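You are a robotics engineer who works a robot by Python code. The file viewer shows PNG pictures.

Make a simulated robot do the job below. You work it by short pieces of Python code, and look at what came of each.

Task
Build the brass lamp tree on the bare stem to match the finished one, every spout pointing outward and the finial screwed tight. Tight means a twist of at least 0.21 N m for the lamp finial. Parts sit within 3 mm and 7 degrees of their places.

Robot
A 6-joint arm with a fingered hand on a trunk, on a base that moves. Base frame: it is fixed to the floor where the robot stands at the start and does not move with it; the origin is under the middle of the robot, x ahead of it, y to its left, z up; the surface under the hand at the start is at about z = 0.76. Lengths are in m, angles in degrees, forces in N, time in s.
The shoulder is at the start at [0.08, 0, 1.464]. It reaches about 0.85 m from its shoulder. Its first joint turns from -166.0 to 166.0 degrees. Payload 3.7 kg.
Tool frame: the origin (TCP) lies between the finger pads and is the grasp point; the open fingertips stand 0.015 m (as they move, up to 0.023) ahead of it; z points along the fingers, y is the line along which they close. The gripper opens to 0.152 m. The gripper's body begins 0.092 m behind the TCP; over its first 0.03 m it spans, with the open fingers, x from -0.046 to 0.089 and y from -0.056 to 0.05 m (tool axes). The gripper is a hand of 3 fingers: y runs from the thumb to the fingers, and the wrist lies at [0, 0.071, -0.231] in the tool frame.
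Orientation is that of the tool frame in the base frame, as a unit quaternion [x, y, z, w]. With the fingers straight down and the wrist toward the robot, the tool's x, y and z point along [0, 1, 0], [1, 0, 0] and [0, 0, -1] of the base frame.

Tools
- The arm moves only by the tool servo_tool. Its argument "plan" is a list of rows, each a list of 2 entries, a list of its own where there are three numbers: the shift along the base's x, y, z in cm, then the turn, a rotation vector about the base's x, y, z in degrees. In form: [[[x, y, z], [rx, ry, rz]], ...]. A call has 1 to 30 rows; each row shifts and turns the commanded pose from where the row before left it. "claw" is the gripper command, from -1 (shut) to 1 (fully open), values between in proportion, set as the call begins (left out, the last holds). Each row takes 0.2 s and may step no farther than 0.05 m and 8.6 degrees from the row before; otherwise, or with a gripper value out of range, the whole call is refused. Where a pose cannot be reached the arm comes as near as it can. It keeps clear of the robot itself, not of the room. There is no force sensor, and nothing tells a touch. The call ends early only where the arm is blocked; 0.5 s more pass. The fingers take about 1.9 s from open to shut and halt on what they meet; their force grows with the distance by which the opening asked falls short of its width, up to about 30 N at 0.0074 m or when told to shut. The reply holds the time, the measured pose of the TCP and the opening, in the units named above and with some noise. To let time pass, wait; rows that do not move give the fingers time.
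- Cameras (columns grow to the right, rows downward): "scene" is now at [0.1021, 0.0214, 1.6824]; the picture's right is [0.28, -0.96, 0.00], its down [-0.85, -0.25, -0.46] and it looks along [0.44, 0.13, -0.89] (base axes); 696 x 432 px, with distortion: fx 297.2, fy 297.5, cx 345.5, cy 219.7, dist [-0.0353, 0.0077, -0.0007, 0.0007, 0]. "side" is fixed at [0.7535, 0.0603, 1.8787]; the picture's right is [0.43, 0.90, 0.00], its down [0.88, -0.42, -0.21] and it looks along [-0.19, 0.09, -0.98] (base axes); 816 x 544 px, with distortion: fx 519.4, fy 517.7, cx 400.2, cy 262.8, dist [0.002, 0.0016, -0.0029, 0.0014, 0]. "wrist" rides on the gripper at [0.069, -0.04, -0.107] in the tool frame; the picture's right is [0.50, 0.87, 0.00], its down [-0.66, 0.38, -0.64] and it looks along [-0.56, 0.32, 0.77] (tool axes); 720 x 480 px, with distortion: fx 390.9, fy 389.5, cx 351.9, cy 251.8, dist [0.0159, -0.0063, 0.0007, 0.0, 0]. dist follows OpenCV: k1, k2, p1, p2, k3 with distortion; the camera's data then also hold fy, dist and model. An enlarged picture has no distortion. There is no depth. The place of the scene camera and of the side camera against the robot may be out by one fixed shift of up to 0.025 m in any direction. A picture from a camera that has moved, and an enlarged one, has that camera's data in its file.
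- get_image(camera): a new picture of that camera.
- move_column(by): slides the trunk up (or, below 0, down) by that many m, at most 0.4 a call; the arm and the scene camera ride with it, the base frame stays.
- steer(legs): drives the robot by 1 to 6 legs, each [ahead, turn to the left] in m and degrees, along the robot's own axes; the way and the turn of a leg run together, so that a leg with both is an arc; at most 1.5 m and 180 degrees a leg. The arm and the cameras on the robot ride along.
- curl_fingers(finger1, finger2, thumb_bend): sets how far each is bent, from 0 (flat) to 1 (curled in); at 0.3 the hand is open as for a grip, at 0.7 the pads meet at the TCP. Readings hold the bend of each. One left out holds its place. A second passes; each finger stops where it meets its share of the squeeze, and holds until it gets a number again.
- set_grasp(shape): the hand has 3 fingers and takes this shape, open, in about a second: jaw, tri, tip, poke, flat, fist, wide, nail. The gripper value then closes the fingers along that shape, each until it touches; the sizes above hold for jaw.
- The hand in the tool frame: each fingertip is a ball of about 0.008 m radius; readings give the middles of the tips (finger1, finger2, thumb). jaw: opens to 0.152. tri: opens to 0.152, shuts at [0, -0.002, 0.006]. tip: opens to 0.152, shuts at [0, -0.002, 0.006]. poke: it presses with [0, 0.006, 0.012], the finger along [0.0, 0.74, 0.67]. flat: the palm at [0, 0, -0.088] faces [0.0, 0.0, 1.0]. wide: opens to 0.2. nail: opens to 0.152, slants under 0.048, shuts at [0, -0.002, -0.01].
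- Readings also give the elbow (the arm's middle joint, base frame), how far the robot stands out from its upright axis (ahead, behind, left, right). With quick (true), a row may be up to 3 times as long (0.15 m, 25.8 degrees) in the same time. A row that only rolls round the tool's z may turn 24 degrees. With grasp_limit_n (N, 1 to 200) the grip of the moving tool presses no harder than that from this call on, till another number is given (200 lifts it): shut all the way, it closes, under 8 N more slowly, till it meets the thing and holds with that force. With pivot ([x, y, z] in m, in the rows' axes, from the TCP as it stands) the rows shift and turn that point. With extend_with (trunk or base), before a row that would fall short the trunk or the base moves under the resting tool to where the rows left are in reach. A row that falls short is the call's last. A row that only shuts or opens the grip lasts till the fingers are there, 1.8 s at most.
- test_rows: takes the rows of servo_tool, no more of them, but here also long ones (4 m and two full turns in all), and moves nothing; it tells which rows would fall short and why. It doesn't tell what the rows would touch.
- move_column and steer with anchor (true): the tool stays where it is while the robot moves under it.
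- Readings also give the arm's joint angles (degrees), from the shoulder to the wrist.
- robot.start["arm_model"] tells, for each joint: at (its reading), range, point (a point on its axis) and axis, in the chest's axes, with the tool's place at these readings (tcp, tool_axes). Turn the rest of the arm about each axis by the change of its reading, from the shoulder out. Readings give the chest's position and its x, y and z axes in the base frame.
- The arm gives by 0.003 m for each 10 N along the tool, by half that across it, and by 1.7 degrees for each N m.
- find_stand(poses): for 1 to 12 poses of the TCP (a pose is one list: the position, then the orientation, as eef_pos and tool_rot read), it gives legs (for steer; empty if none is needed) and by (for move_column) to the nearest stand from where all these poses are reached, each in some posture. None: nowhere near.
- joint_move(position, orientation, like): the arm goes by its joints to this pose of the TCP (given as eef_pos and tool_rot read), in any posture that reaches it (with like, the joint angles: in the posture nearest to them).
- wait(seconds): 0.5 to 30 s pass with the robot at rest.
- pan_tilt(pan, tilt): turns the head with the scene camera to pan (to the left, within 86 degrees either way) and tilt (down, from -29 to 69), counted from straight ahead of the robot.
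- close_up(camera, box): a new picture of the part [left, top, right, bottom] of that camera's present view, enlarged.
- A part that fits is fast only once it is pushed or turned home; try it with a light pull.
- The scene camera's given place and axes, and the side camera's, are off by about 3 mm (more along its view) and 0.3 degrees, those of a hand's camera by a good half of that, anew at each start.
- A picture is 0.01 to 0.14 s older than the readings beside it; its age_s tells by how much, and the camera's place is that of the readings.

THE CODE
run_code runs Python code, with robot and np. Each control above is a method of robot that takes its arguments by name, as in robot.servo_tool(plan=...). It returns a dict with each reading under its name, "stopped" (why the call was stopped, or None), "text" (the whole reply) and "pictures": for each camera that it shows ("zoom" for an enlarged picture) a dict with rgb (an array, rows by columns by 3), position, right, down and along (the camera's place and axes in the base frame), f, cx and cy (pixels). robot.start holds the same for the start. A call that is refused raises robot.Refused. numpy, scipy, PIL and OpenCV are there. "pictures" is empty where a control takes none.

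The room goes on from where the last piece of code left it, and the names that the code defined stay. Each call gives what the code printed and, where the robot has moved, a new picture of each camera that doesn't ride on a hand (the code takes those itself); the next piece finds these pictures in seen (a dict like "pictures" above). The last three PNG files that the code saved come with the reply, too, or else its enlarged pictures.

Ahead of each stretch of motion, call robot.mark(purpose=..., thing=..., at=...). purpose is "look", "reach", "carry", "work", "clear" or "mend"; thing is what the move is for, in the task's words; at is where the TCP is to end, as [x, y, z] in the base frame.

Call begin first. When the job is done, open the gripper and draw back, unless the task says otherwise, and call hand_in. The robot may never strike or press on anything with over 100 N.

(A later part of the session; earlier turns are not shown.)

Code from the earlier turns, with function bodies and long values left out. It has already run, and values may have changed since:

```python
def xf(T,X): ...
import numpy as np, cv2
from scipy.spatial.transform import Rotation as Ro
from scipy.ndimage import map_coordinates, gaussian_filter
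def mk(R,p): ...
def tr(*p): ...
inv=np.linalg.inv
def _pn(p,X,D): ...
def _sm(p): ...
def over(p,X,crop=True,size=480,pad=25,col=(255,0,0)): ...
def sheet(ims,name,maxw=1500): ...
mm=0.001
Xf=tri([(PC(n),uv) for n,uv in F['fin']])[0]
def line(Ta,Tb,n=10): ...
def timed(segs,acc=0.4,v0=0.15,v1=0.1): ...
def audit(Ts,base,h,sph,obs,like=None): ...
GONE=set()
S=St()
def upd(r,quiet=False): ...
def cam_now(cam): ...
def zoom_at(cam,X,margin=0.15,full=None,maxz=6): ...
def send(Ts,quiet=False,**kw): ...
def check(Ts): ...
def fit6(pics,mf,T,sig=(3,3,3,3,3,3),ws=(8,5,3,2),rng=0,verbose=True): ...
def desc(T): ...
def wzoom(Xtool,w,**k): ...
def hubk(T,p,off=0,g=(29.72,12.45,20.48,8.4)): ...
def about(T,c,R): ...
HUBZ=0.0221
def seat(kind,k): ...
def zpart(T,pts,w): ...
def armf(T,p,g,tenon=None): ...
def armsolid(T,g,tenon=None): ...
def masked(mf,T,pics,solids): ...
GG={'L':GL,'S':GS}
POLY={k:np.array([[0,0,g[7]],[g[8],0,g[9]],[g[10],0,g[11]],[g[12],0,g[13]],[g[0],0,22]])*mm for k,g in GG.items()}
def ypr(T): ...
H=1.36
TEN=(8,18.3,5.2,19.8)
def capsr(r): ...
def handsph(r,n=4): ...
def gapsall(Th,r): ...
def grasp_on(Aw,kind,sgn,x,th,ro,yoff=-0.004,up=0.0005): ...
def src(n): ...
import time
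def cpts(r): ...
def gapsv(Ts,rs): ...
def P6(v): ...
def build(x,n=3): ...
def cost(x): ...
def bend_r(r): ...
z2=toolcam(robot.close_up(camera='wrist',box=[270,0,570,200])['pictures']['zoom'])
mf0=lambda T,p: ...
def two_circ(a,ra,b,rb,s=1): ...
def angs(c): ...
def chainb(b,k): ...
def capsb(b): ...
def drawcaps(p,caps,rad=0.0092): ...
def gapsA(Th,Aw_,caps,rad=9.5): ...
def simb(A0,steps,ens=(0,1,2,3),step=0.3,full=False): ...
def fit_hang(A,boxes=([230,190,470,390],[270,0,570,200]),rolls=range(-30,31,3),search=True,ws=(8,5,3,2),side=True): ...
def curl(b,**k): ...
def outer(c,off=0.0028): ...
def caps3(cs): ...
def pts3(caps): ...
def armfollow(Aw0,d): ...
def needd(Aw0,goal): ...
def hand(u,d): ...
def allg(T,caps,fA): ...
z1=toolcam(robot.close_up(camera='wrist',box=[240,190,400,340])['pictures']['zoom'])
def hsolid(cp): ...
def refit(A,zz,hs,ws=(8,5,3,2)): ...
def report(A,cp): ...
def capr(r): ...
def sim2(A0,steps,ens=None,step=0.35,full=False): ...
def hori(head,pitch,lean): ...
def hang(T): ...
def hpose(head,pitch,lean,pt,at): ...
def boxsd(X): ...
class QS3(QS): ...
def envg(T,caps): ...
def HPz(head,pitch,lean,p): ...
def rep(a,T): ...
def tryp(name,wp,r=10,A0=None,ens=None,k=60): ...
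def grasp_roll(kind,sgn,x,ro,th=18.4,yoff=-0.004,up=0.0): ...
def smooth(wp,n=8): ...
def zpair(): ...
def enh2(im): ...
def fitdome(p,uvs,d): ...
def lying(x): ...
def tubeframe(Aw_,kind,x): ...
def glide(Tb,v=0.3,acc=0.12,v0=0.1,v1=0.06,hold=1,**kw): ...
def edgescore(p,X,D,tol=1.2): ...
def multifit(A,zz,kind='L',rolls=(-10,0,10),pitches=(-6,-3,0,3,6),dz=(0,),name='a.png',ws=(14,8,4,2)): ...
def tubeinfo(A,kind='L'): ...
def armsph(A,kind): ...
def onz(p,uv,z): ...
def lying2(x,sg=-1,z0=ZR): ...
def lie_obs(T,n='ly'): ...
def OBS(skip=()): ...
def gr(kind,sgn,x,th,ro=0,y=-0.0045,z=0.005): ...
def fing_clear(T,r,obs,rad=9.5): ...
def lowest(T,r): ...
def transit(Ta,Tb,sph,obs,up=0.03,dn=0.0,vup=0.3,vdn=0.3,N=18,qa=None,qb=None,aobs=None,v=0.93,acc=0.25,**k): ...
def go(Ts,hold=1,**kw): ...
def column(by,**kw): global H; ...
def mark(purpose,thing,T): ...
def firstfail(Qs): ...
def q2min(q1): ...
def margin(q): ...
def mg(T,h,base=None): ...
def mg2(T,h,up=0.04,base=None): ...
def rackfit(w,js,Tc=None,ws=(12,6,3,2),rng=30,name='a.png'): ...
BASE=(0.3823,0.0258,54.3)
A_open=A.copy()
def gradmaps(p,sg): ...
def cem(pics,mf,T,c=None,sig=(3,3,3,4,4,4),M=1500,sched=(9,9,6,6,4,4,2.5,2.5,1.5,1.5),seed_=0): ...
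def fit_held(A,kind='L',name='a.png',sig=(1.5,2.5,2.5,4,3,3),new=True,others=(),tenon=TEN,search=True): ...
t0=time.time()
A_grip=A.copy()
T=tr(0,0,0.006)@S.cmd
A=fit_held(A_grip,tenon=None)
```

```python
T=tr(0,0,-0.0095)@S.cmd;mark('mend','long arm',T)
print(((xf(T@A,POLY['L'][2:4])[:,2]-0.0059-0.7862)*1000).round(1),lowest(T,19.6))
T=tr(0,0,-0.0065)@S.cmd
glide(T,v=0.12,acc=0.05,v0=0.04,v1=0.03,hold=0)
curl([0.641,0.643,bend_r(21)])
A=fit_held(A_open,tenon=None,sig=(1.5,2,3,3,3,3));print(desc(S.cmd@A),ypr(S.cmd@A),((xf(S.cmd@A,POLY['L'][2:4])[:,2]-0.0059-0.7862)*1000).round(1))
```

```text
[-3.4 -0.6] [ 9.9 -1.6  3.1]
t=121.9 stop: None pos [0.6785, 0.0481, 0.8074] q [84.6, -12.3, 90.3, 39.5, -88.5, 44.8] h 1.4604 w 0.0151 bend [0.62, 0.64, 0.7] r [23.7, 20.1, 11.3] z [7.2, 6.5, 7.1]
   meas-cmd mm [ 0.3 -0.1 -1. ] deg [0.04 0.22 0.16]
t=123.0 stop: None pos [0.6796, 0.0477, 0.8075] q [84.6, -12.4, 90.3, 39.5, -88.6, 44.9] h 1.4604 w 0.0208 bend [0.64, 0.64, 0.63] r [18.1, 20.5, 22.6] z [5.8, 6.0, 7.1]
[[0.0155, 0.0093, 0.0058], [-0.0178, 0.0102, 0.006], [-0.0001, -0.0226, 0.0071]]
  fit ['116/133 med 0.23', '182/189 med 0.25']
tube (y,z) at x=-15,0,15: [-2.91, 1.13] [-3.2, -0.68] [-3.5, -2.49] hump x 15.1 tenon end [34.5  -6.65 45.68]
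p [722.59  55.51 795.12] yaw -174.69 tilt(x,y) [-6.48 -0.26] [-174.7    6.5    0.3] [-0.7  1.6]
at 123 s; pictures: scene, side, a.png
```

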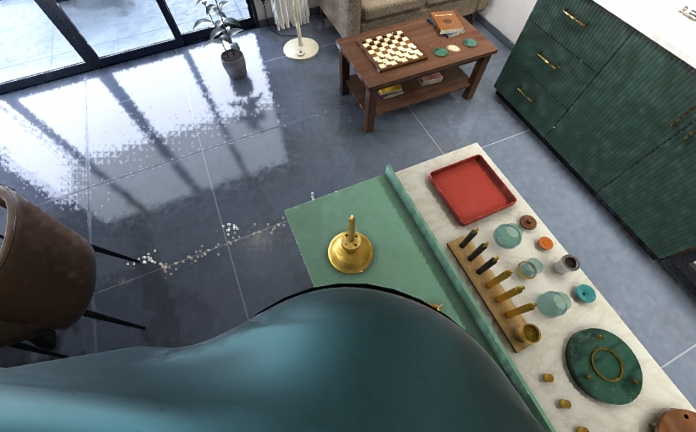

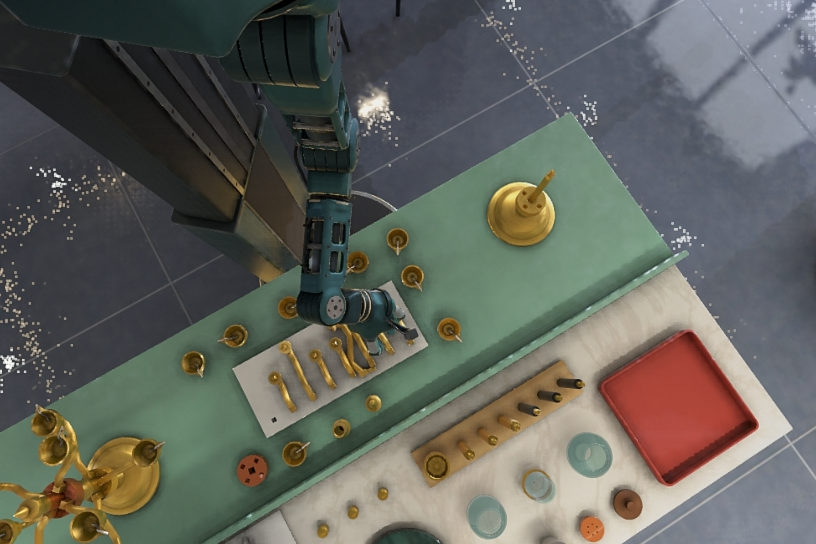

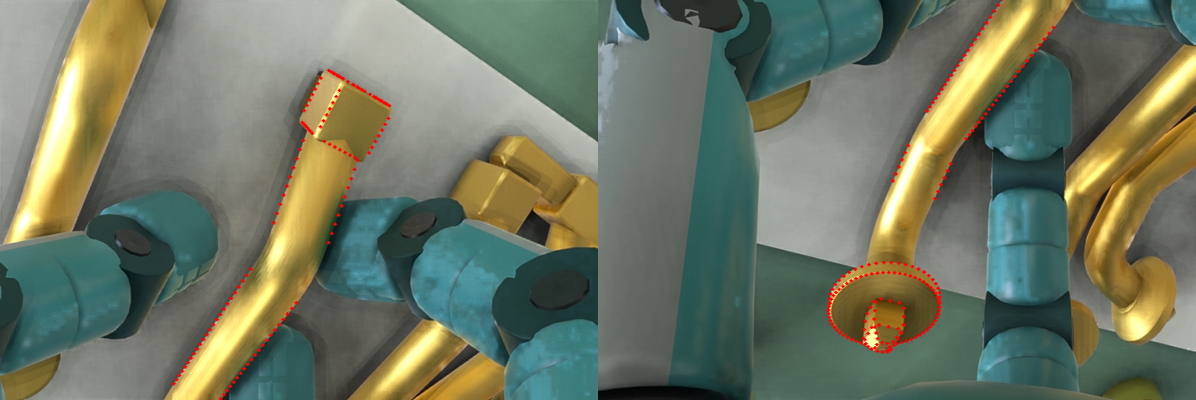

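```python
Aw=S.cmd@A;Dm=tr(0.0015,0,0.0015)
def shift_obs(o,d):
    out=[]
    for q in o:
        if q[1]=='k': out.append((q[0],'k',q[2]+d,q[3]+d,q[4]))
        elif q[1]=='c': out.append((q[0],'c',q[2]+d[:2],q[3],q[4]+d[2],q[5]+d[2]))
        else: out.append((q[0],'b',tr(d)@q[2],q[3]))
    return out
o=shift_obs(OBS(skip=('a1','rack')),Dm[:3,3])
for x,th,ro in ((0.051,18.4,3),(0.051,18.4,0),(0.051,18.4,-3),(0.049,18.4,0),(0.048,16,0),(0.053,18.4,0)):
    T=Aw@gr('L',1,x,th,ro,y=-0.0035,z=0.0065);print(x,th,ro,fing_clear(T,[18.1,20.5,22.6],o),fing_clear(T,19,o)[2],lowest(inv(Dm)@T,19),mg2(T,H),[mg2(seat('L',k)@inv(Aw)@T,H) for k in(1,2)])
```

```text
0.051 18.4 3 [(16.0, 'a2t1'), (-1.3, 'a2d'), (-5.9, 'a0p')] (-4.1, 'a0p') [16.6  1.6  8. ] 20 [8, 24]
0.051 18.4 0 [(15.3, 'a2t0'), (-3.2, 'a2d'), (-3.9, 'a0p')] (-2.3, 'a0p') [16.   0.9  8.8] 16 [11, 27]
0.051 18.4 -3 [(14.6, 'a2t0'), (-5.0, 'a2d'), (-1.8, 'a0p')] (-0.2, 'a0p') [15.3  0.2  9.7] 13 [13, 30]
0.049 18.4 0 [(15.5, 'a2t0'), (-1.9, 'a2d'), (-2.6, 'a0p')] (-1.1, 'a0p') [16.9  1.8  9.7] 16 [13, 27]
0.048 16 0 [(15.3, 'a2t0'), (0.6, 'a2d'), (-1.0, 'a0p')] (0.4, 'a0p') [16.6  2.9 10.2] 16 [23, 29]
0.053 18.4 0 [(15.2, 'a2t1'), (-4.4, 'a2d'), (-5.0, 'a0p')] (-3.3, 'a0p') [15.1  0.   8. ] 16 [9, 26]
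at 123 s; pictures: none, as the robot has not moved
```

```python
Tg=Aw@gr('L',1,0.048,17,0,y=-0.0038,z=0.0066);mark('mend','long arm',Tg)
glide(Tg,v=0.2,acc=0.08,v0=0.06,v1=0.04,hold=2,grasp_limit_n=200);print(S.tips.round(4).tolist())
A=fit_held(inv(S.cmd)@Aw,tenon=None,search=False);print(desc(S.cmd@A),ypr(S.cmd@A))
```

```text
t=124.7 stop: None pos [0.6711, 0.0455, 0.8126] q [91.8, -13.8, 90.1, 42.3, -92.1, 34.2] h 1.4604 w 0.0202 bend [0.64, 0.64, 0.63] r [19.1, 20.5, 22.1] z [6.4, 6.0, 5.3]
   meas-cmd mm [ 0.2 -1.5 -0.2] deg [-0.28  0.4  -0.13]
[[0.0163, 0.0099, 0.0064], [-0.0178, 0.0102, 0.006], [0.0001, -0.0221, 0.0053]]
  fit ['106/120 med 0.27', '182/194 med 0.28']
tube (y,z) at x=-15,0,15: [-4.41, 6.73] [-4.41, 6.45] [-4.41, 6.17] hump x 19.9 tenon end [34.39 -4.53 56.07]
p [722.03  56.14 794.79] yaw -174.65 tilt(x,y) [-6.13 -0.36] [-174.6    6.1    0.2]
at 125 s; pictures: scene, side, a.png
```

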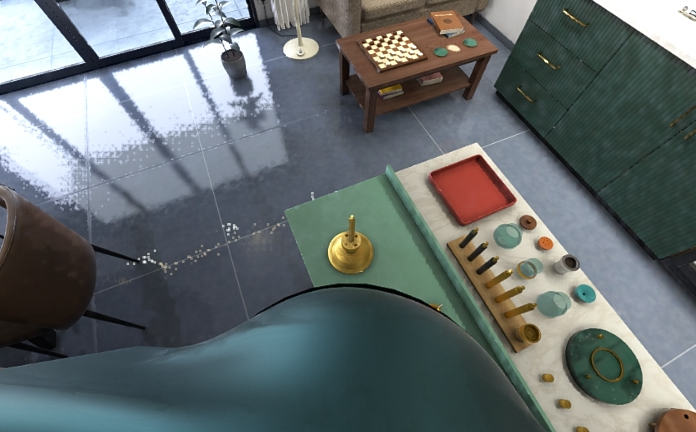

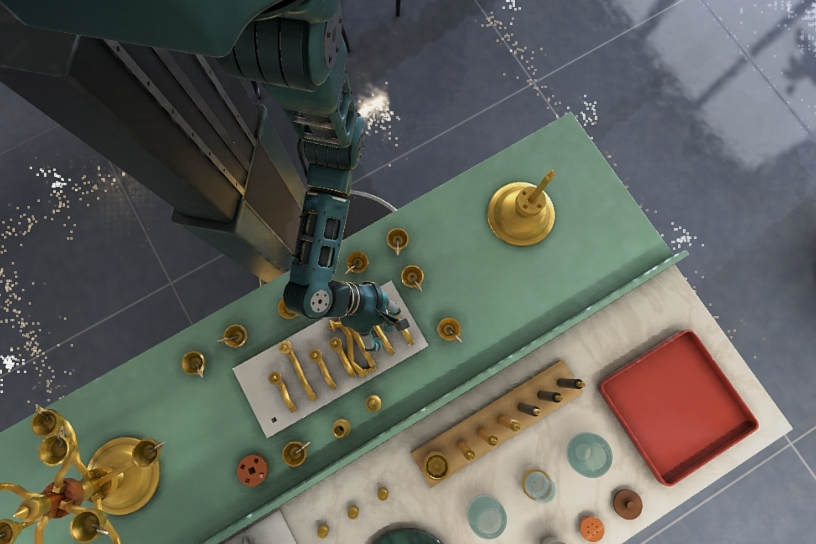

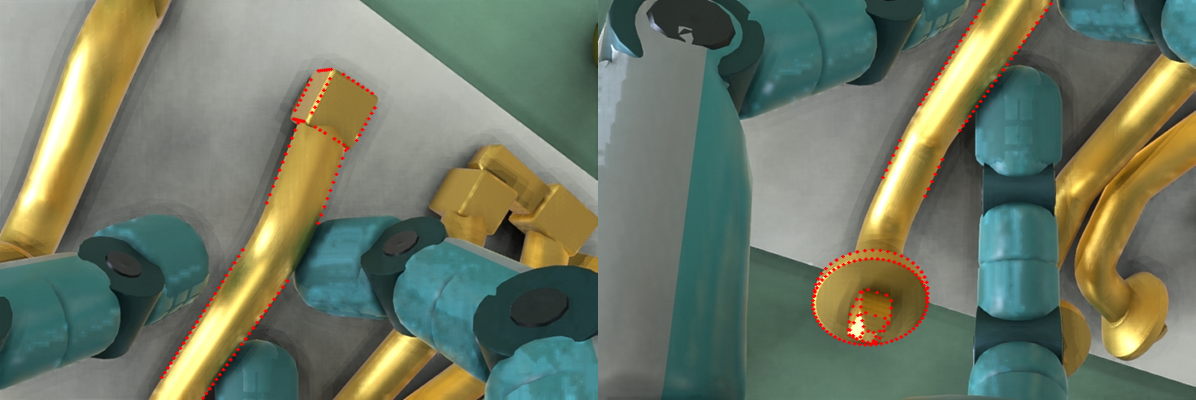

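```python
A_open=A.copy()
curl([0.651,0.651,0.682])
A=fit_held(A_open,tenon=None);print(desc(S.cmd@A),ypr(S.cmd@A))
```

```text
t=126.7 stop: None pos [0.6701, 0.0476, 0.8129] q [91.8, -14.0, 90.5, 42.3, -92.1, 34.3] h 1.4604 w 0.0124 bend [0.65, 0.65, 0.66] r [18.4, 17.9, 13.2] z [6.1, 6.3, 5.1]
[[0.016, 0.009, 0.0061], [-0.0156, 0.0088, 0.0063], [-0.0001, -0.0132, 0.0051]]
  fit ['88/98 med 0.53', '164/171 med 0.35']
tube (y,z) at x=-15,0,15: [-2.11, 5.23] [-2.03, 4.39] [-1.95, 3.55] hump x 19.9 tenon end [36.3 -4.8 52.6]
p [721.76  55.32 798.61] yaw -173.89 tilt(x,y) [-7.92 -3.69] [-173.9    8.3   -2.8]
at 127 s; pictures: scene, side, a.png
```

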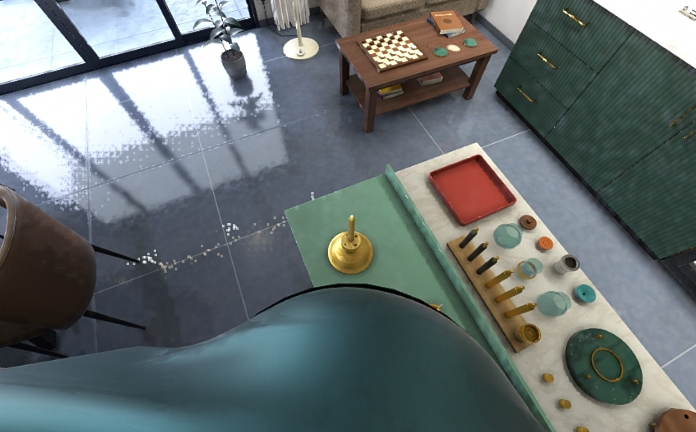

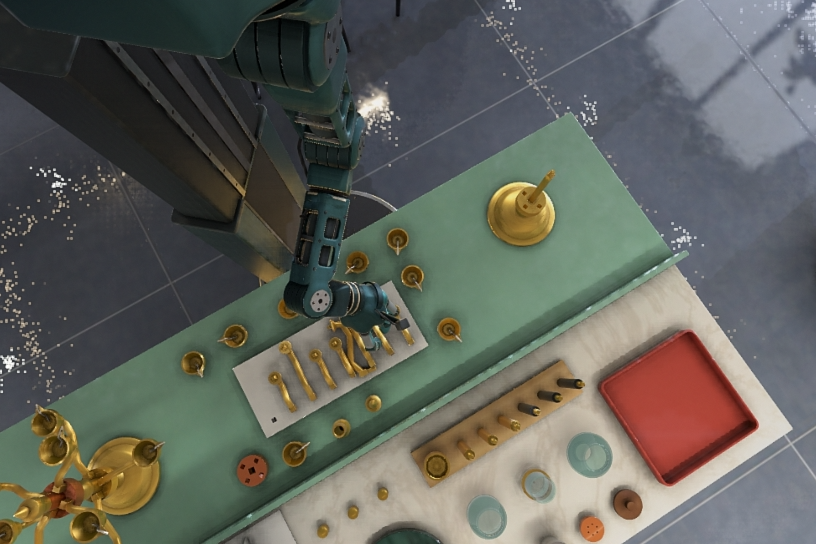

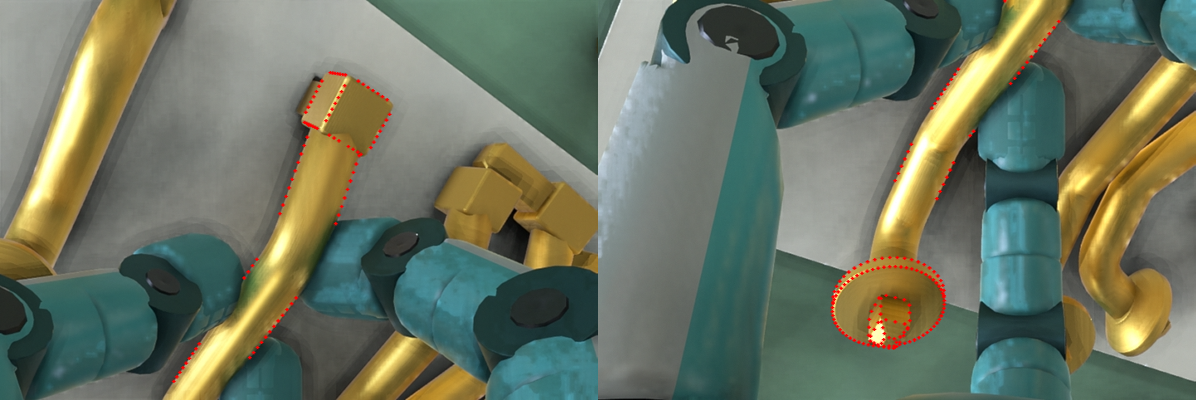

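```python
A_grip=A.copy()
T=tr(0,0,0.005)@S.cmd;mark('carry','long arm',seat('L',1)@inv(A))
glide(T,v=0.12,acc=0.05,v0=0.04,v1=0.03,hold=2);print(S.tips.round(4).tolist())
A=fit_held(A_grip,tenon=None,sig=(1,1.5,1.5,2,2,2));print(desc(S.cmd@A),ypr(S.cmd@A),((xf(S.cmd@A,POLY['L'][2:4])[:,2]-0.0059-0.7862)*1000).round(1))
print([mg2(seat('L',k)@inv(A),H) for k in(1,2)])
```

```text
t=127.6 stop: None pos [0.6694, 0.0472, 0.8171] q [91.9, -14.4, 92.0, 42.3, -93.0, 34.9] h 1.4604 w 0.0119 bend [0.65, 0.65, 0.66] r [18.4, 17.9, 13.2] z [6.1, 6.3, 5.1]
   meas-cmd mm [-1.5  0.2 -0.7] deg [-0.28  0.29 -0.13]
[[0.016, 0.009, 0.0061], [-0.0156, 0.0088, 0.0063], [-0.0001, -0.0132, 0.0051]]
  fit ['94/104 med 0.59', '157/171 med 0.41']
tube (y,z) at x=-15,0,15: [-2.05, 5.08] [-1.95, 3.73] [-1.85, 2.38] hump x 19.9 tenon end [37.92 -5.58 50.62]
p [721.75  55.77 805.94] yaw -173.62 tilt(x,y) [-9.72 -4.87] [-173.6   10.3   -3.8] [4.6 5.4]
[27, 26]
at 128 s; pictures: scene, side, a.png
```

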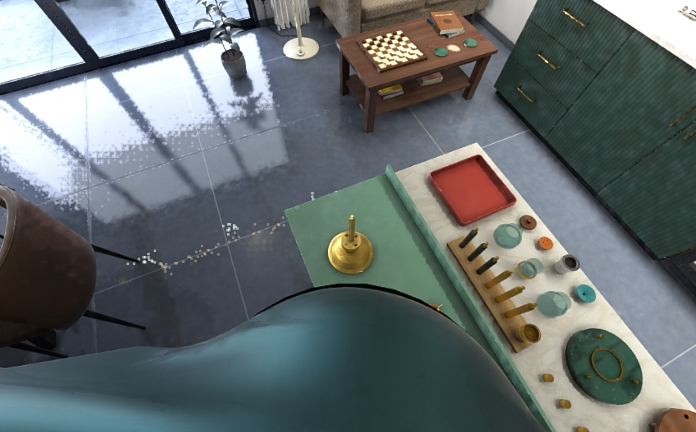

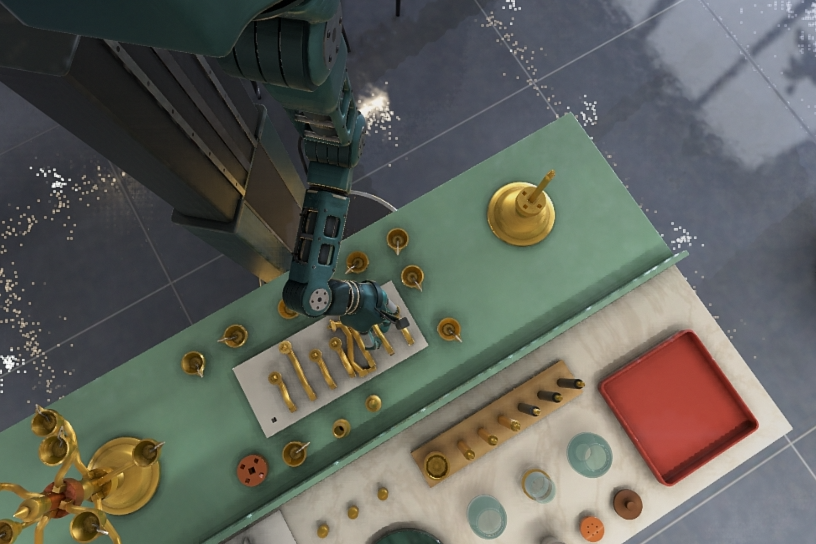

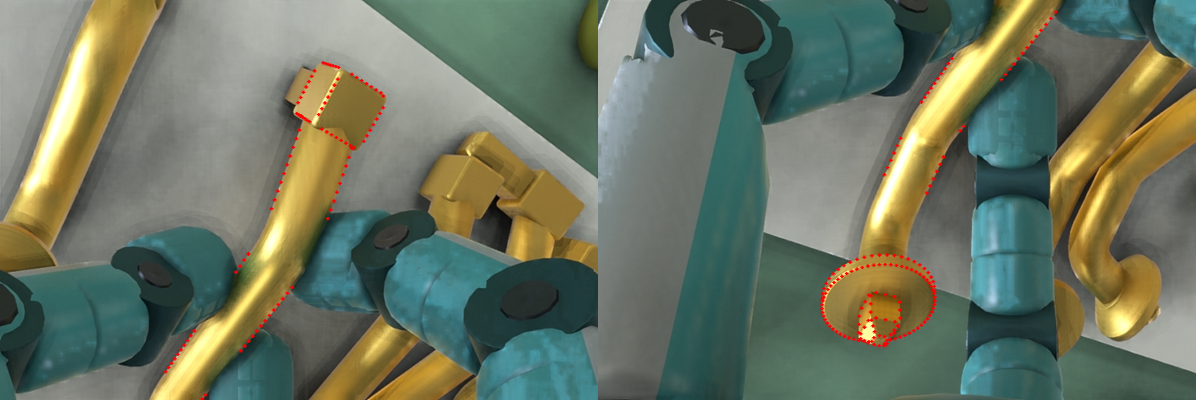

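```python
A_l=A.copy();zz0=S.zz
upd(robot.wait(seconds=2));print(S.tips.round(4).tolist())
A=fit_held(A_l,sig=(1,1.5,1.5,2,2,2));print(desc(S.cmd@A),ypr(S.cmd@A))
```

```text
t=129.6 stop: None pos [0.6694, 0.0473, 0.8171] q [91.9, -14.4, 92.0, 42.3, -93.1, 34.9] h 1.4604 w 0.0119 bend [0.65, 0.65, 0.66] r [18.4, 17.9, 13.2] z [6.1, 6.3, 5.1]
[[0.016, 0.009, 0.0061], [-0.0156, 0.0088, 0.0063], [-0.0001, -0.0132, 0.0051]]
  fit ['119/130 med 0.47', '161/172 med 0.27']
tube (y,z) at x=-15,0,15: [-1.95, 5.34] [-1.82, 4.12] [-1.68, 2.9] hump x 19.8 tenon end [37.41 -5.35 51.35]
p [721.77  55.52 805.09] yaw -173.77 tilt(x,y) [-9.23 -4.84] [-173.8    9.8   -3.8]
at 130 s; pictures: scene, side, a.png
```

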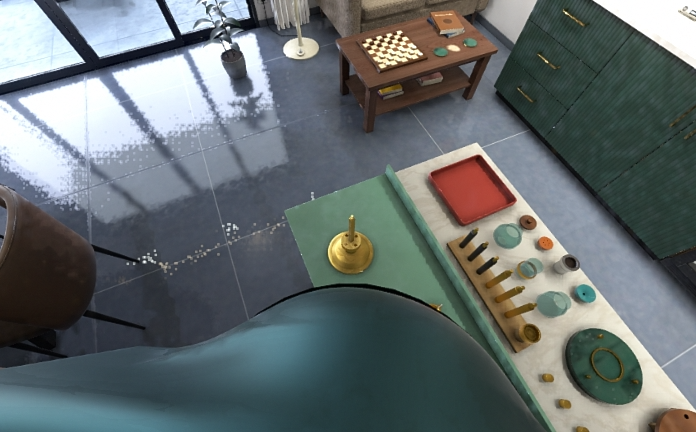

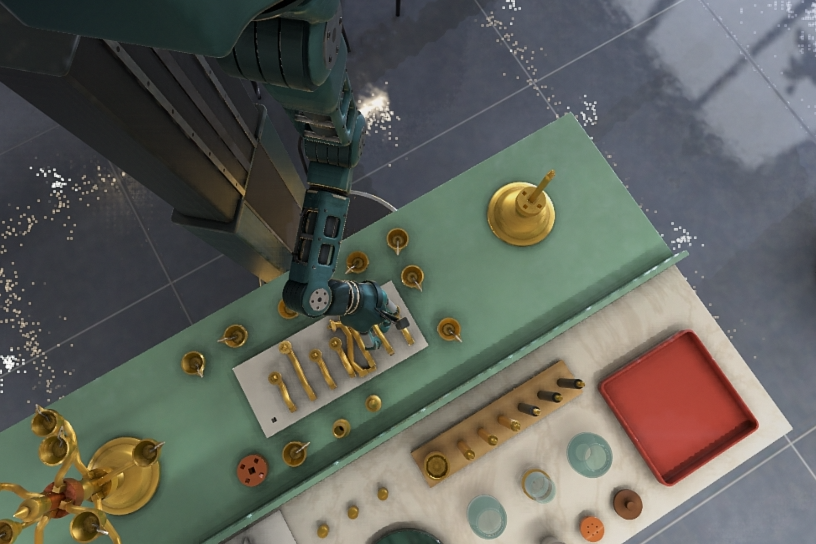

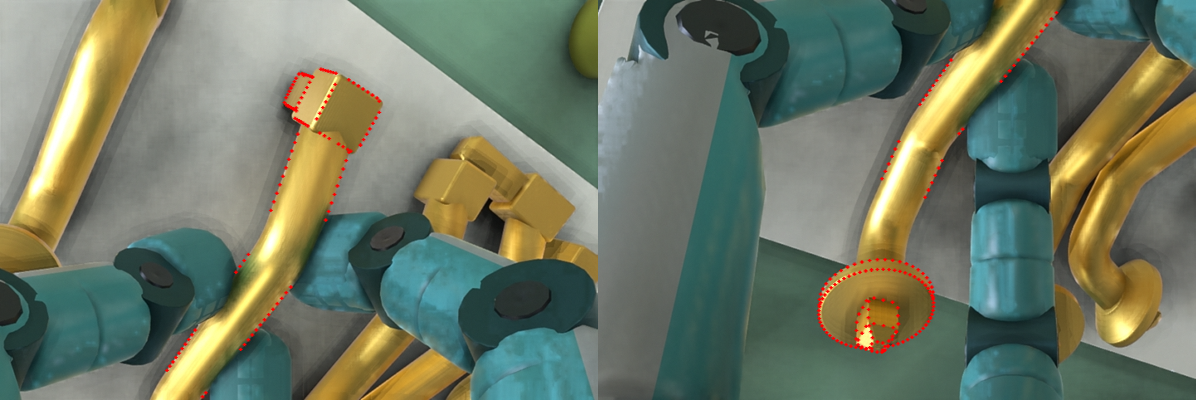

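```python
GONE.add('a1');Ah=A.copy();K=2
Thov=tr(0,0,0.028)@seat('L',K)@inv(Ah);sph=np.r_[handsph(0.018),armsph(Ah,'L')]
T1=tr(0.004,0.002,0.045)@S.cmd
R1=line(S.cmd,mk(Thov[:3,:3],S.cmd[:3,3]),4)[1][:3,:3];T1[:3,:3]=R1
Ts1=timed([(smooth([S.cmd,tr(0,0,0.008)@S.cmd,T1]),0.4)],acc=0.12,v0=0.06,v1=0.1);audit(Ts1,BASE,H,sph,OBS(skip=('rack',)),S.q)
mark('carry','long arm',seat('L',K)@inv(Ah))
go(Ts1,hold=0);print(S.tips.round(4).tolist())
A=fit_held(Ah,sig=(1,1.5,1.5,2,2,2));print(desc(S.cmd@A),ypr(S.cmd@A))
Ts=transit(S.cmd,Thov,sph,OBS(),up=0,dn=0.02,clear=0.03,v=0.5,acc=0.12);print([ (T[:3,3]*1000).round(0).tolist() for T in Ts[::3]])
```

```text
rows 5 margin 13 q4min 92 q2min -15 maxdq 4 tilt 23 zmax 0.863 {'a2p': '3@0', 'a0p': '5@0', 'a2d': '6@0', 'a0d': '7@0', 'a2t1': '14@0'}
t=131.5 stop: None pos [0.6754, 0.0491, 0.8622] q [88.6, -14.6, 103.1, 41.3, -101.6, 42.9] h 1.4604 w 0.0119 bend [0.65, 0.65, 0.66] r [18.4, 17.9, 13.2] z [6.1, 6.3, 5.1]
   meas-cmd mm [ 0.5  0.1 -0.6] deg [ 0.08 -0.09 -0.25]
[[0.016, 0.009, 0.0061], [-0.0156, 0.0088, 0.0063], [-0.0001, -0.0132, 0.0051]]
  fit ['115/129 med 0.33', '164/172 med 0.28']
tube (y,z) at x=-15,0,15: [-1.89, 5.27] [-1.75, 4.03] [-1.61, 2.78] hump x 19.9 tenon end [37.55 -5.21 51.19]
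p [724.7   60.15 848.14] yaw -170.10 tilt(x,y) [-6.94 -3.81] [-170.1    7.5   -2.6]
rows 24 margin 8 q4min 103 q2min -14 maxdq 7 tilt 21 zmax 0.963 {'hubB': '7@24', 'stem': '7@24', 'stud': '9@24', 'collar': '29@24', 'a0p': '30@3'}
[[675.0, 49.0, 863.0], [674.0, 85.0, 877.0], [662.0, 148.0, 902.0], [635.0, 213.0, 926.0], [596.0, 274.0, 946.0], [550.0, 331.0, 960.0], [507.0, 390.0, 961.0], [502.0, 423.0, 941.0], [504.0, 426.0, 910.0]]
at 132 s; pictures: scene, side, a.png
```

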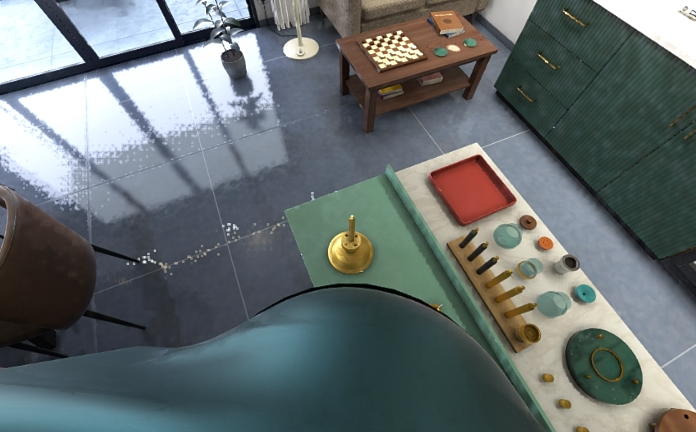

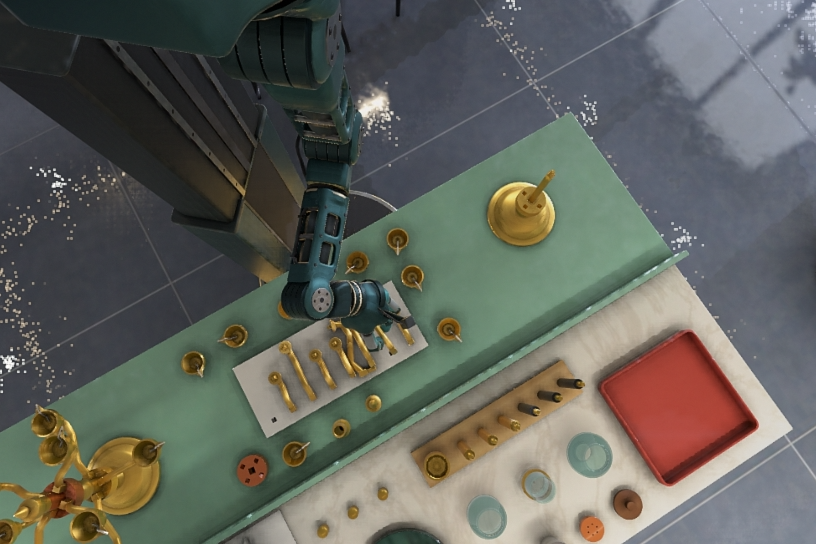

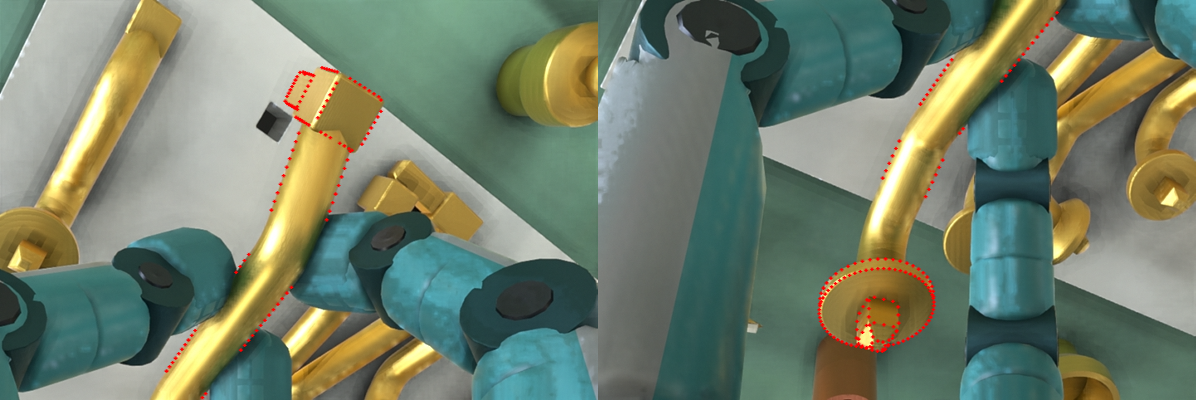

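```python
import time,inspect
print(len(Ts)); print(desc(Ts[0]));print(desc(Ts[-1])); print(desc(S.cmd)); print(desc(S.T))
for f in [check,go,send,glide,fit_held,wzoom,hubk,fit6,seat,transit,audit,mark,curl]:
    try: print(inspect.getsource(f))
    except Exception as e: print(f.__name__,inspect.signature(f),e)
```

```text
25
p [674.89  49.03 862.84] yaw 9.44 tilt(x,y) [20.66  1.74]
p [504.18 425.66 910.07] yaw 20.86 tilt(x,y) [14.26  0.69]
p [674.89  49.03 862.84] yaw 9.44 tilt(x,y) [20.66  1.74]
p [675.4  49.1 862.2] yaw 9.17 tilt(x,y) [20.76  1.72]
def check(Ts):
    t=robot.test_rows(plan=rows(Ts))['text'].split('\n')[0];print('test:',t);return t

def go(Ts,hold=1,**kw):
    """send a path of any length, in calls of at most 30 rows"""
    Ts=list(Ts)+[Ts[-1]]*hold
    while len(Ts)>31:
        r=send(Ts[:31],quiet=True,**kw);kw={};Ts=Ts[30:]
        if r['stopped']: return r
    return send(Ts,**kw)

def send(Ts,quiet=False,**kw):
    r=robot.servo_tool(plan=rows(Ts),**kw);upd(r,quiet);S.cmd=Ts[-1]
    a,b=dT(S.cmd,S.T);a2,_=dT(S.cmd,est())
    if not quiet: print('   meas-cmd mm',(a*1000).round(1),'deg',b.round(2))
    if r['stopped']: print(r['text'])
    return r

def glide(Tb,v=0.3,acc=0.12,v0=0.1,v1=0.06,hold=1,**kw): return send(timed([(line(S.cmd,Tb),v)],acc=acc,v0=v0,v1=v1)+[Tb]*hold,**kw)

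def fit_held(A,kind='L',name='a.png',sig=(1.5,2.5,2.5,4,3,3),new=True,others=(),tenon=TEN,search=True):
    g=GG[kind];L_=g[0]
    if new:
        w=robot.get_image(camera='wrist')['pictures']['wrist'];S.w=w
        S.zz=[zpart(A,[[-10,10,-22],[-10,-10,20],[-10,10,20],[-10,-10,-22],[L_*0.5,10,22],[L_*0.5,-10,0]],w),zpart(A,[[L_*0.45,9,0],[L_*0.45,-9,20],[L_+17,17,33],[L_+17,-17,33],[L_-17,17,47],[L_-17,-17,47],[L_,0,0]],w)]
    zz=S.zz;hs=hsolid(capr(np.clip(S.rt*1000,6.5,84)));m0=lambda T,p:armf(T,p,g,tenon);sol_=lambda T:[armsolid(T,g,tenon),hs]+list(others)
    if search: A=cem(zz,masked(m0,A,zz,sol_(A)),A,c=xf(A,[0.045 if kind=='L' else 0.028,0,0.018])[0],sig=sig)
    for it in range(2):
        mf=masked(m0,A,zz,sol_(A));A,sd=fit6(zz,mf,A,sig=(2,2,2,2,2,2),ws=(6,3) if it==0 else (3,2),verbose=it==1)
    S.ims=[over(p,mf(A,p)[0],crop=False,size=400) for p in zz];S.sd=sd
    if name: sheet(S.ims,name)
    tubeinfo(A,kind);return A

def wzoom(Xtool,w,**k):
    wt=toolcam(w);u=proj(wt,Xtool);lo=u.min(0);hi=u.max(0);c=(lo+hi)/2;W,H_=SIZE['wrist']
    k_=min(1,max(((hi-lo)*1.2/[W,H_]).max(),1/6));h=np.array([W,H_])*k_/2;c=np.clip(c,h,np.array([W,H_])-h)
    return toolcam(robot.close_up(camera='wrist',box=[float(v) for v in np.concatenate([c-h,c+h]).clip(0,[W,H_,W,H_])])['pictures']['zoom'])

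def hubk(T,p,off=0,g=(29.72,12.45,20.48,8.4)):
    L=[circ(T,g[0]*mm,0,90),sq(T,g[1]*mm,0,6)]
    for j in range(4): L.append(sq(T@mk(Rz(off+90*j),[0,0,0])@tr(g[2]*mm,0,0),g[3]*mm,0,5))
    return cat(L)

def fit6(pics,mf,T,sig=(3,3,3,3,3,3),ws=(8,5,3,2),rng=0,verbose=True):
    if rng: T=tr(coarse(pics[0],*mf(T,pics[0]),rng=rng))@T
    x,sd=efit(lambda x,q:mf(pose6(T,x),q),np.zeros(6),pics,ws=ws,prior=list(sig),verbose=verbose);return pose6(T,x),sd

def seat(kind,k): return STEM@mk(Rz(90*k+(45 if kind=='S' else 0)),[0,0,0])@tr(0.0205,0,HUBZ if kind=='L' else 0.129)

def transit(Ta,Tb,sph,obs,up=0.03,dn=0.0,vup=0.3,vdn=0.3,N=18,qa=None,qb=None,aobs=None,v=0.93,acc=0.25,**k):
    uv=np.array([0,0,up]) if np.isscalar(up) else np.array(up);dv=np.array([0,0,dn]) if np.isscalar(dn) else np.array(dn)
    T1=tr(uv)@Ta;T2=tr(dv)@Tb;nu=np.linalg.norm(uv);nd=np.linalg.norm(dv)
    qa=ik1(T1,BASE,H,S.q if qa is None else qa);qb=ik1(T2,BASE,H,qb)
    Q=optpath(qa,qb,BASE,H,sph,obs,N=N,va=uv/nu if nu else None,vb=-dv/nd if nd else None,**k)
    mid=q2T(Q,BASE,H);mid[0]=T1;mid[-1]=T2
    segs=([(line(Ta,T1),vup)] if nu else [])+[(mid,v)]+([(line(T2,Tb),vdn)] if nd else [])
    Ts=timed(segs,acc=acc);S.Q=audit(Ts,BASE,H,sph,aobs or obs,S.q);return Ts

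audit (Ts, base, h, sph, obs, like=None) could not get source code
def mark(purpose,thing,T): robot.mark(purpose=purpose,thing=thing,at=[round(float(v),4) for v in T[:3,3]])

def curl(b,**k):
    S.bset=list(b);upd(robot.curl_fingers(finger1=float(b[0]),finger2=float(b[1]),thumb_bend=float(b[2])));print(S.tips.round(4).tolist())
at 132 s; pictures: none, as the robot has not moved
```

```python
t=check(Ts)
for T in Ts[::3]: print(desc(T))
print(HUBZ, desc(seat('L',2)), desc(Thov@Ah))
```

```text
test: every row is in reach
p [674.89  49.03 862.84] yaw 9.44 tilt(x,y) [20.66  1.74]
p [673.56  85.25 877.43] yaw 17.33 tilt(x,y) [17.1   2.19]
p [661.87 147.85 901.75] yaw 29.52 tilt(x,y) [13.31  0.88]
p [634.75 213.37 925.7 ] yaw 39.56 tilt(x,y) [12.65 -0.73]
p [595.7  274.12 945.54] yaw 45.44 tilt(x,y) [13.42 -0.59]
p [549.55 331.46 959.55] yaw 45.79 tilt(x,y) [13.48  0.85]
p [506.57 389.81 960.94] yaw 37.09 tilt(x,y) [12.56  2.07]
p [502.31 423.21 940.9 ] yaw 24.29 tilt(x,y) [13.66  1.47]
p [504.18 425.66 910.07] yaw 20.86 tilt(x,y) [14.26  0.69]
0.0221 p [549.11 444.24 860.62] yaw -159.30 tilt(x,y) [0. 0.] p [549.11 444.24 888.62] yaw -159.30 tilt(x,y) [-0. -0.]
at 132 s; pictures: scene, side
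```

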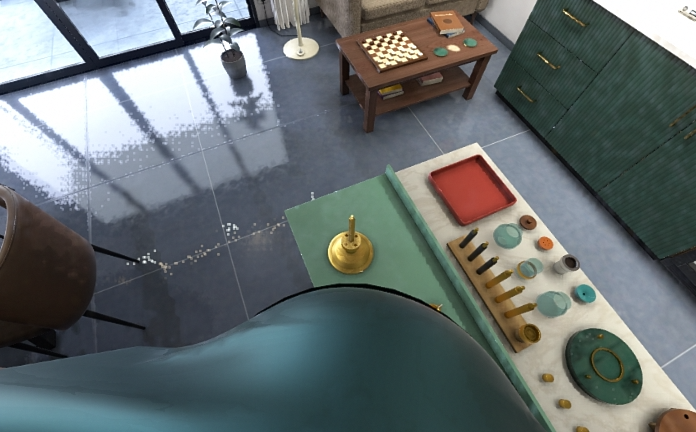

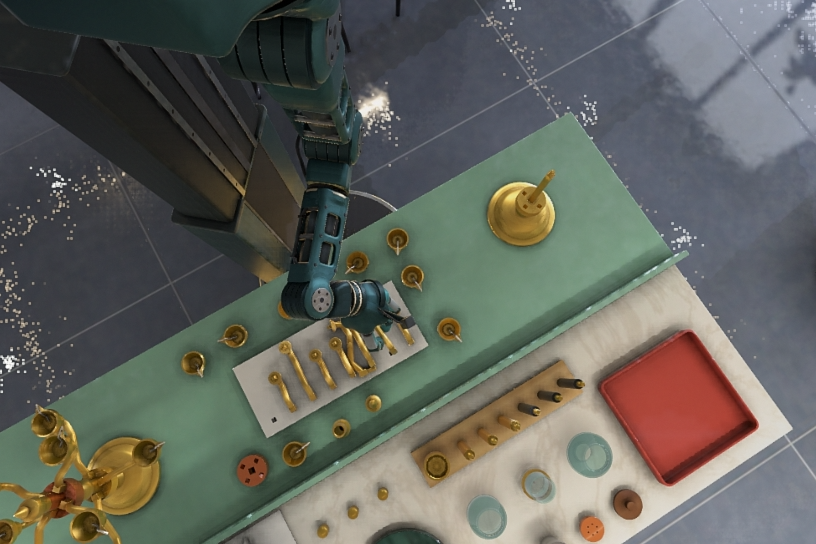

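```python
mark('carry','long brass arm',tr(0,0,-0.028)@Thov)
r=go(Ts,hold=2)
print(S.rt*1000)
A=fit_held(Ah)
print('arm in base',desc(S.T@A))
from PIL import Image
Image.fromarray(S.w['rgb']).save('w.png')
```

```text
t=136.8 stop: None pos [0.5031, 0.4256, 0.9098] q [-27.4, -4.9, 107.2, 7.1, -65.2, 145.6] h 1.4604 w 0.0109 bend [0.65, 0.65, 0.68] r [17.7, 17.9, 12.4] z [6.0, 6.3, 5.2]
   meas-cmd mm [-1.1 -0.1 -0.3] deg [-0.05 -0.19 -0.12]
[17.6647 17.9109 12.4004]
  fit ['39/123 med 0.48', '26/143 med 0.73']
tube (y,z) at x=-15,0,15: [-11.06, 10.66] [-11.15, 7.59] [-11.24, 4.51] hump x 16.4 tenon end [39.77 -7.48 50.58]
arm in base p [546.14 448.84 889.25] yaw -160.84 tilt(x,y) [-9.54  5.74]
at 137 s; pictures: scene, side, a.png, w.png
```

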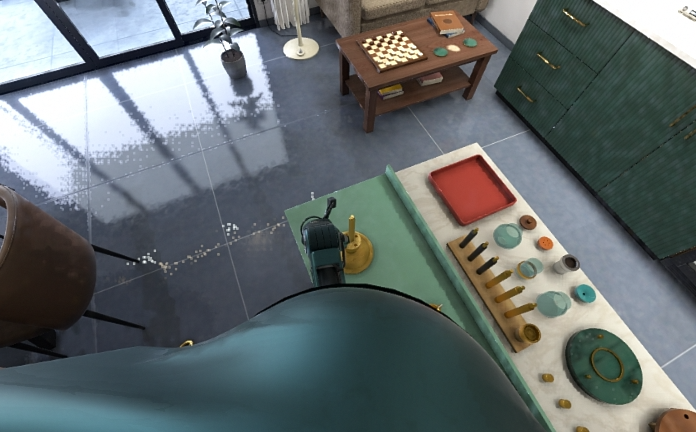

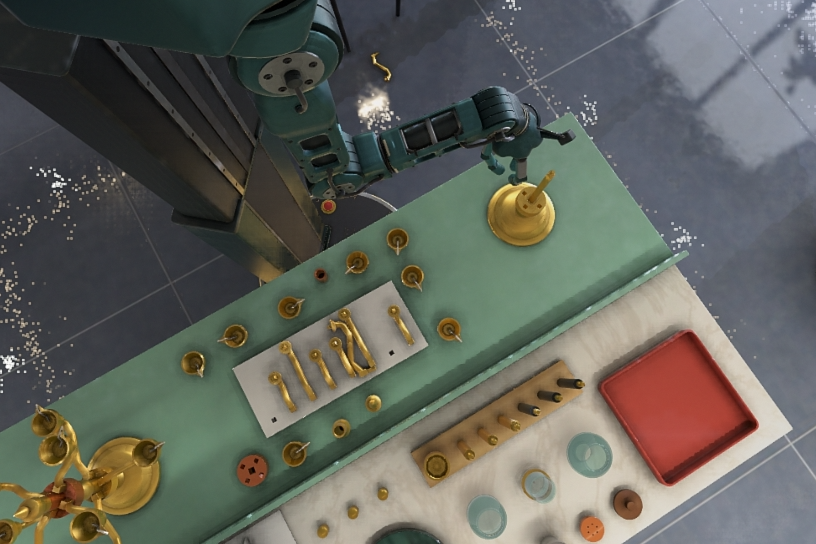

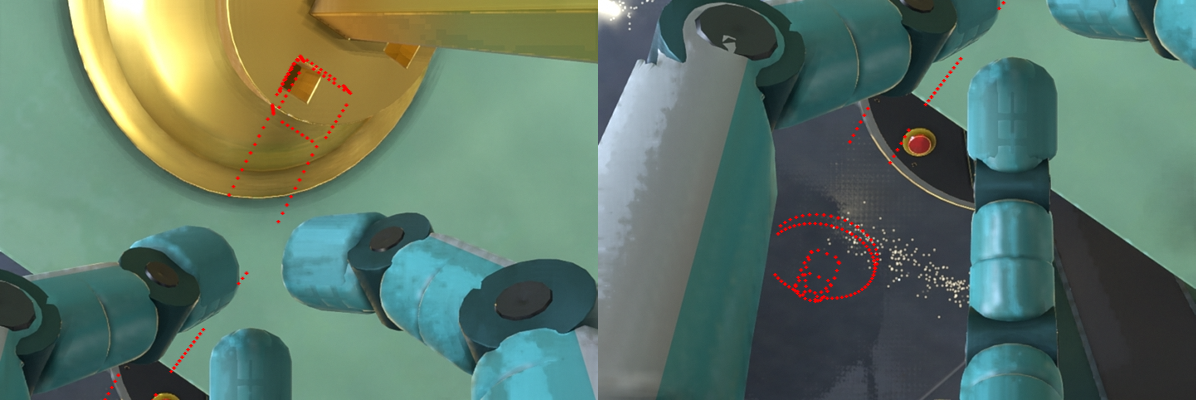

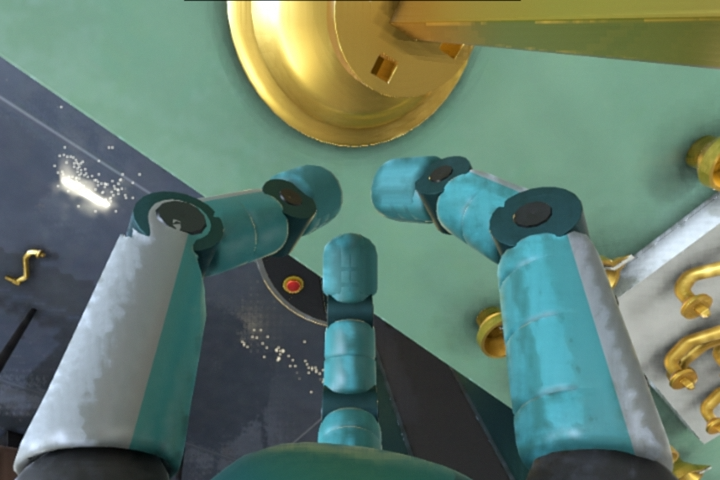

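```python
GONE.add('a1')
sd=seen['side']
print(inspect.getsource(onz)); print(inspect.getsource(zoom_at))
Xf=onz(sd,np.array([[381,66]]),0.006);print(Xf)
z1=robot.close_up(camera='side',box=[313,21,449,112])['pictures']['zoom']
z2=robot.close_up(camera='side',box=[230,200,500,380])['pictures']['zoom']
Image.fromarray(z1['rgb']).save('a.png');Image.fromarray(z2['rgb']).save('b.png')
print(robot.start['text'][:3000] if 'text' in robot.start else robot.start.keys())
```

```text
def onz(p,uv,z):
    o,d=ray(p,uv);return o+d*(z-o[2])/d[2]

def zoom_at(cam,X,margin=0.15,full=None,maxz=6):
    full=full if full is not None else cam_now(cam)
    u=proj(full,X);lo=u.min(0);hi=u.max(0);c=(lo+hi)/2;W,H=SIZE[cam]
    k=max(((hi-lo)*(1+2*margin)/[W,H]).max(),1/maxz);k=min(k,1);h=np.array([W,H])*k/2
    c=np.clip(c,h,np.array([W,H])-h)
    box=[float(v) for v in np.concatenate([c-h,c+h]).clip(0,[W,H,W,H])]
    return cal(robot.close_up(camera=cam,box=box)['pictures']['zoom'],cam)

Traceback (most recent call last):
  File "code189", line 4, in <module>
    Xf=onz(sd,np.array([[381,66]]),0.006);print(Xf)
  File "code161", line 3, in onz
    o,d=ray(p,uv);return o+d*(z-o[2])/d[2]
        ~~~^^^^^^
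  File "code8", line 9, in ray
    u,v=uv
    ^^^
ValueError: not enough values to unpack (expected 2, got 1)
at 137 s; pictures: none, as the robot has not moved
```

```python
sd=cam_now('side')
Xf=onz(sd,(381,66),0.006);print(Xf)
z1=robot.close_up(camera='side',box=[313,21,449,112])['pictures']['zoom']
z2=robot.close_up(camera='side',box=[230,200,500,380])['pictures']['zoom']
Image.fromarray(z1['rgb']).save('a.png');Image.fromarray(z2['rgb']).save('b.png')
for k,v in robot.start.items():
    if k not in('pictures',): print(k,':',str(v)[:1500])
```

```text
[-0.3537  0.507   0.006 ]
stopped : None
text : clock: 0.0
eef_pos: [0.53, 0.2833, 1.1041]
tool_rot: [0.707, 0.707, 0.0, 0.0]
width: 0.1516
shape: jaw
bend: [0.3, 0.3, 0.3]
fingertips: [[0.0734, 0.042, 0.0061], [-0.0723, 0.0421, 0.0063], [0.0009, -0.0839, 0.0058]]
joint angles: [-28.5, 75.6, 0.0, 4.5, 19.8, -115.2, 31.3]
elbow: [0.3792, 0.1624, 1.4136]
trunk travel left (down, up): [-0.825, 0.015]
robot x, y, heading: [-0.0009, -0.0018, -0.2]
stands out: [0.661, 0.268, 0.378, 0.304]
chest position: [0.001, 0.0002, 1.464]
chest axes: [[1.0, 0.0, 0.0], [0.0, 1.0, -0.0001], [0.0, 0.0001, 1.0]]
head pan, tilt: [16.4, 62.6]
clock : 0.0
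eef_pos : [0.53, 0.2833, 1.1041]
tool_rot : [0.707, 0.707, 0.0, 0.0]
width : 0.1516
shape : jaw
bend : [0.3, 0.3, 0.3]
fingertips : [[0.0734, 0.042, 0.0061], [-0.0723, 0.0421, 0.0063], [0.0009, -0.0839, 0.0058]]
joint angles : [-28.5, 75.6, 0.0, 4.5, 19.8, -115.2, 31.3]
elbow : [0.3792, 0.1624, 1.4136]
trunk travel left (down, up) : [-0.825, 0.015]
robot x, y, heading : [-0.0009, -0.0018, -0.2]
stands out : [0.661, 0.268, 0.378, 0.304]
chest position : [0.001, 0.0002, 1.464]
chest axes : [[1.0, 0.0, 0.0], [0.0, 1.0, -0.0001], [0.0, 0.0001, 1.0]]
head pan, tilt : [16.4, 62.6]
arm_model : {'at': [-28.5, 75.64, 0.0, 4.51, 19.81, -115.17, 31.3], 'range': [[-164.0, 164.0], [-66.0, 124.0], [0.0, 0.0], [2.0, 147.0], [-164.0, 164.0], [-115.0, 55.0], [-172.0, 172.0]], 'point': [[0.0799, -0.0002, 0.0983], [0.0799, -0.0002, 0.0001], [0.1671, 0.0472, -0.0253], [0.3781, 0.1618, -0.0506], [0.4454, 0.1983, -0.0995], [0.5994, 0.282, -0.1299], [0.5545, 0.282, -0.1836]], 'axis': [[0.0, 0.0001, -1.0], [0.4772, -0.8788, -0.0001], [0.0, 0.0, 0.0], [0.4772, -0.8788, -0.0001], [0.8658, 0.4702, -0.1711], [0.398, -0.8544, -0.334], [-0.6426, 0.0001, -0.7662]], 'slides': [False, False, False, False, False, False, False], 'tcp': [0.5288, 0.282, -0.3605], 'tool_axes': [[0.0001, 1.0, 0.0001], [1.0, -0.0001, 0.0002], [0.0002, 0.0001, -1.0]]}
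at 137 s; pictures: a.png, b.png
```

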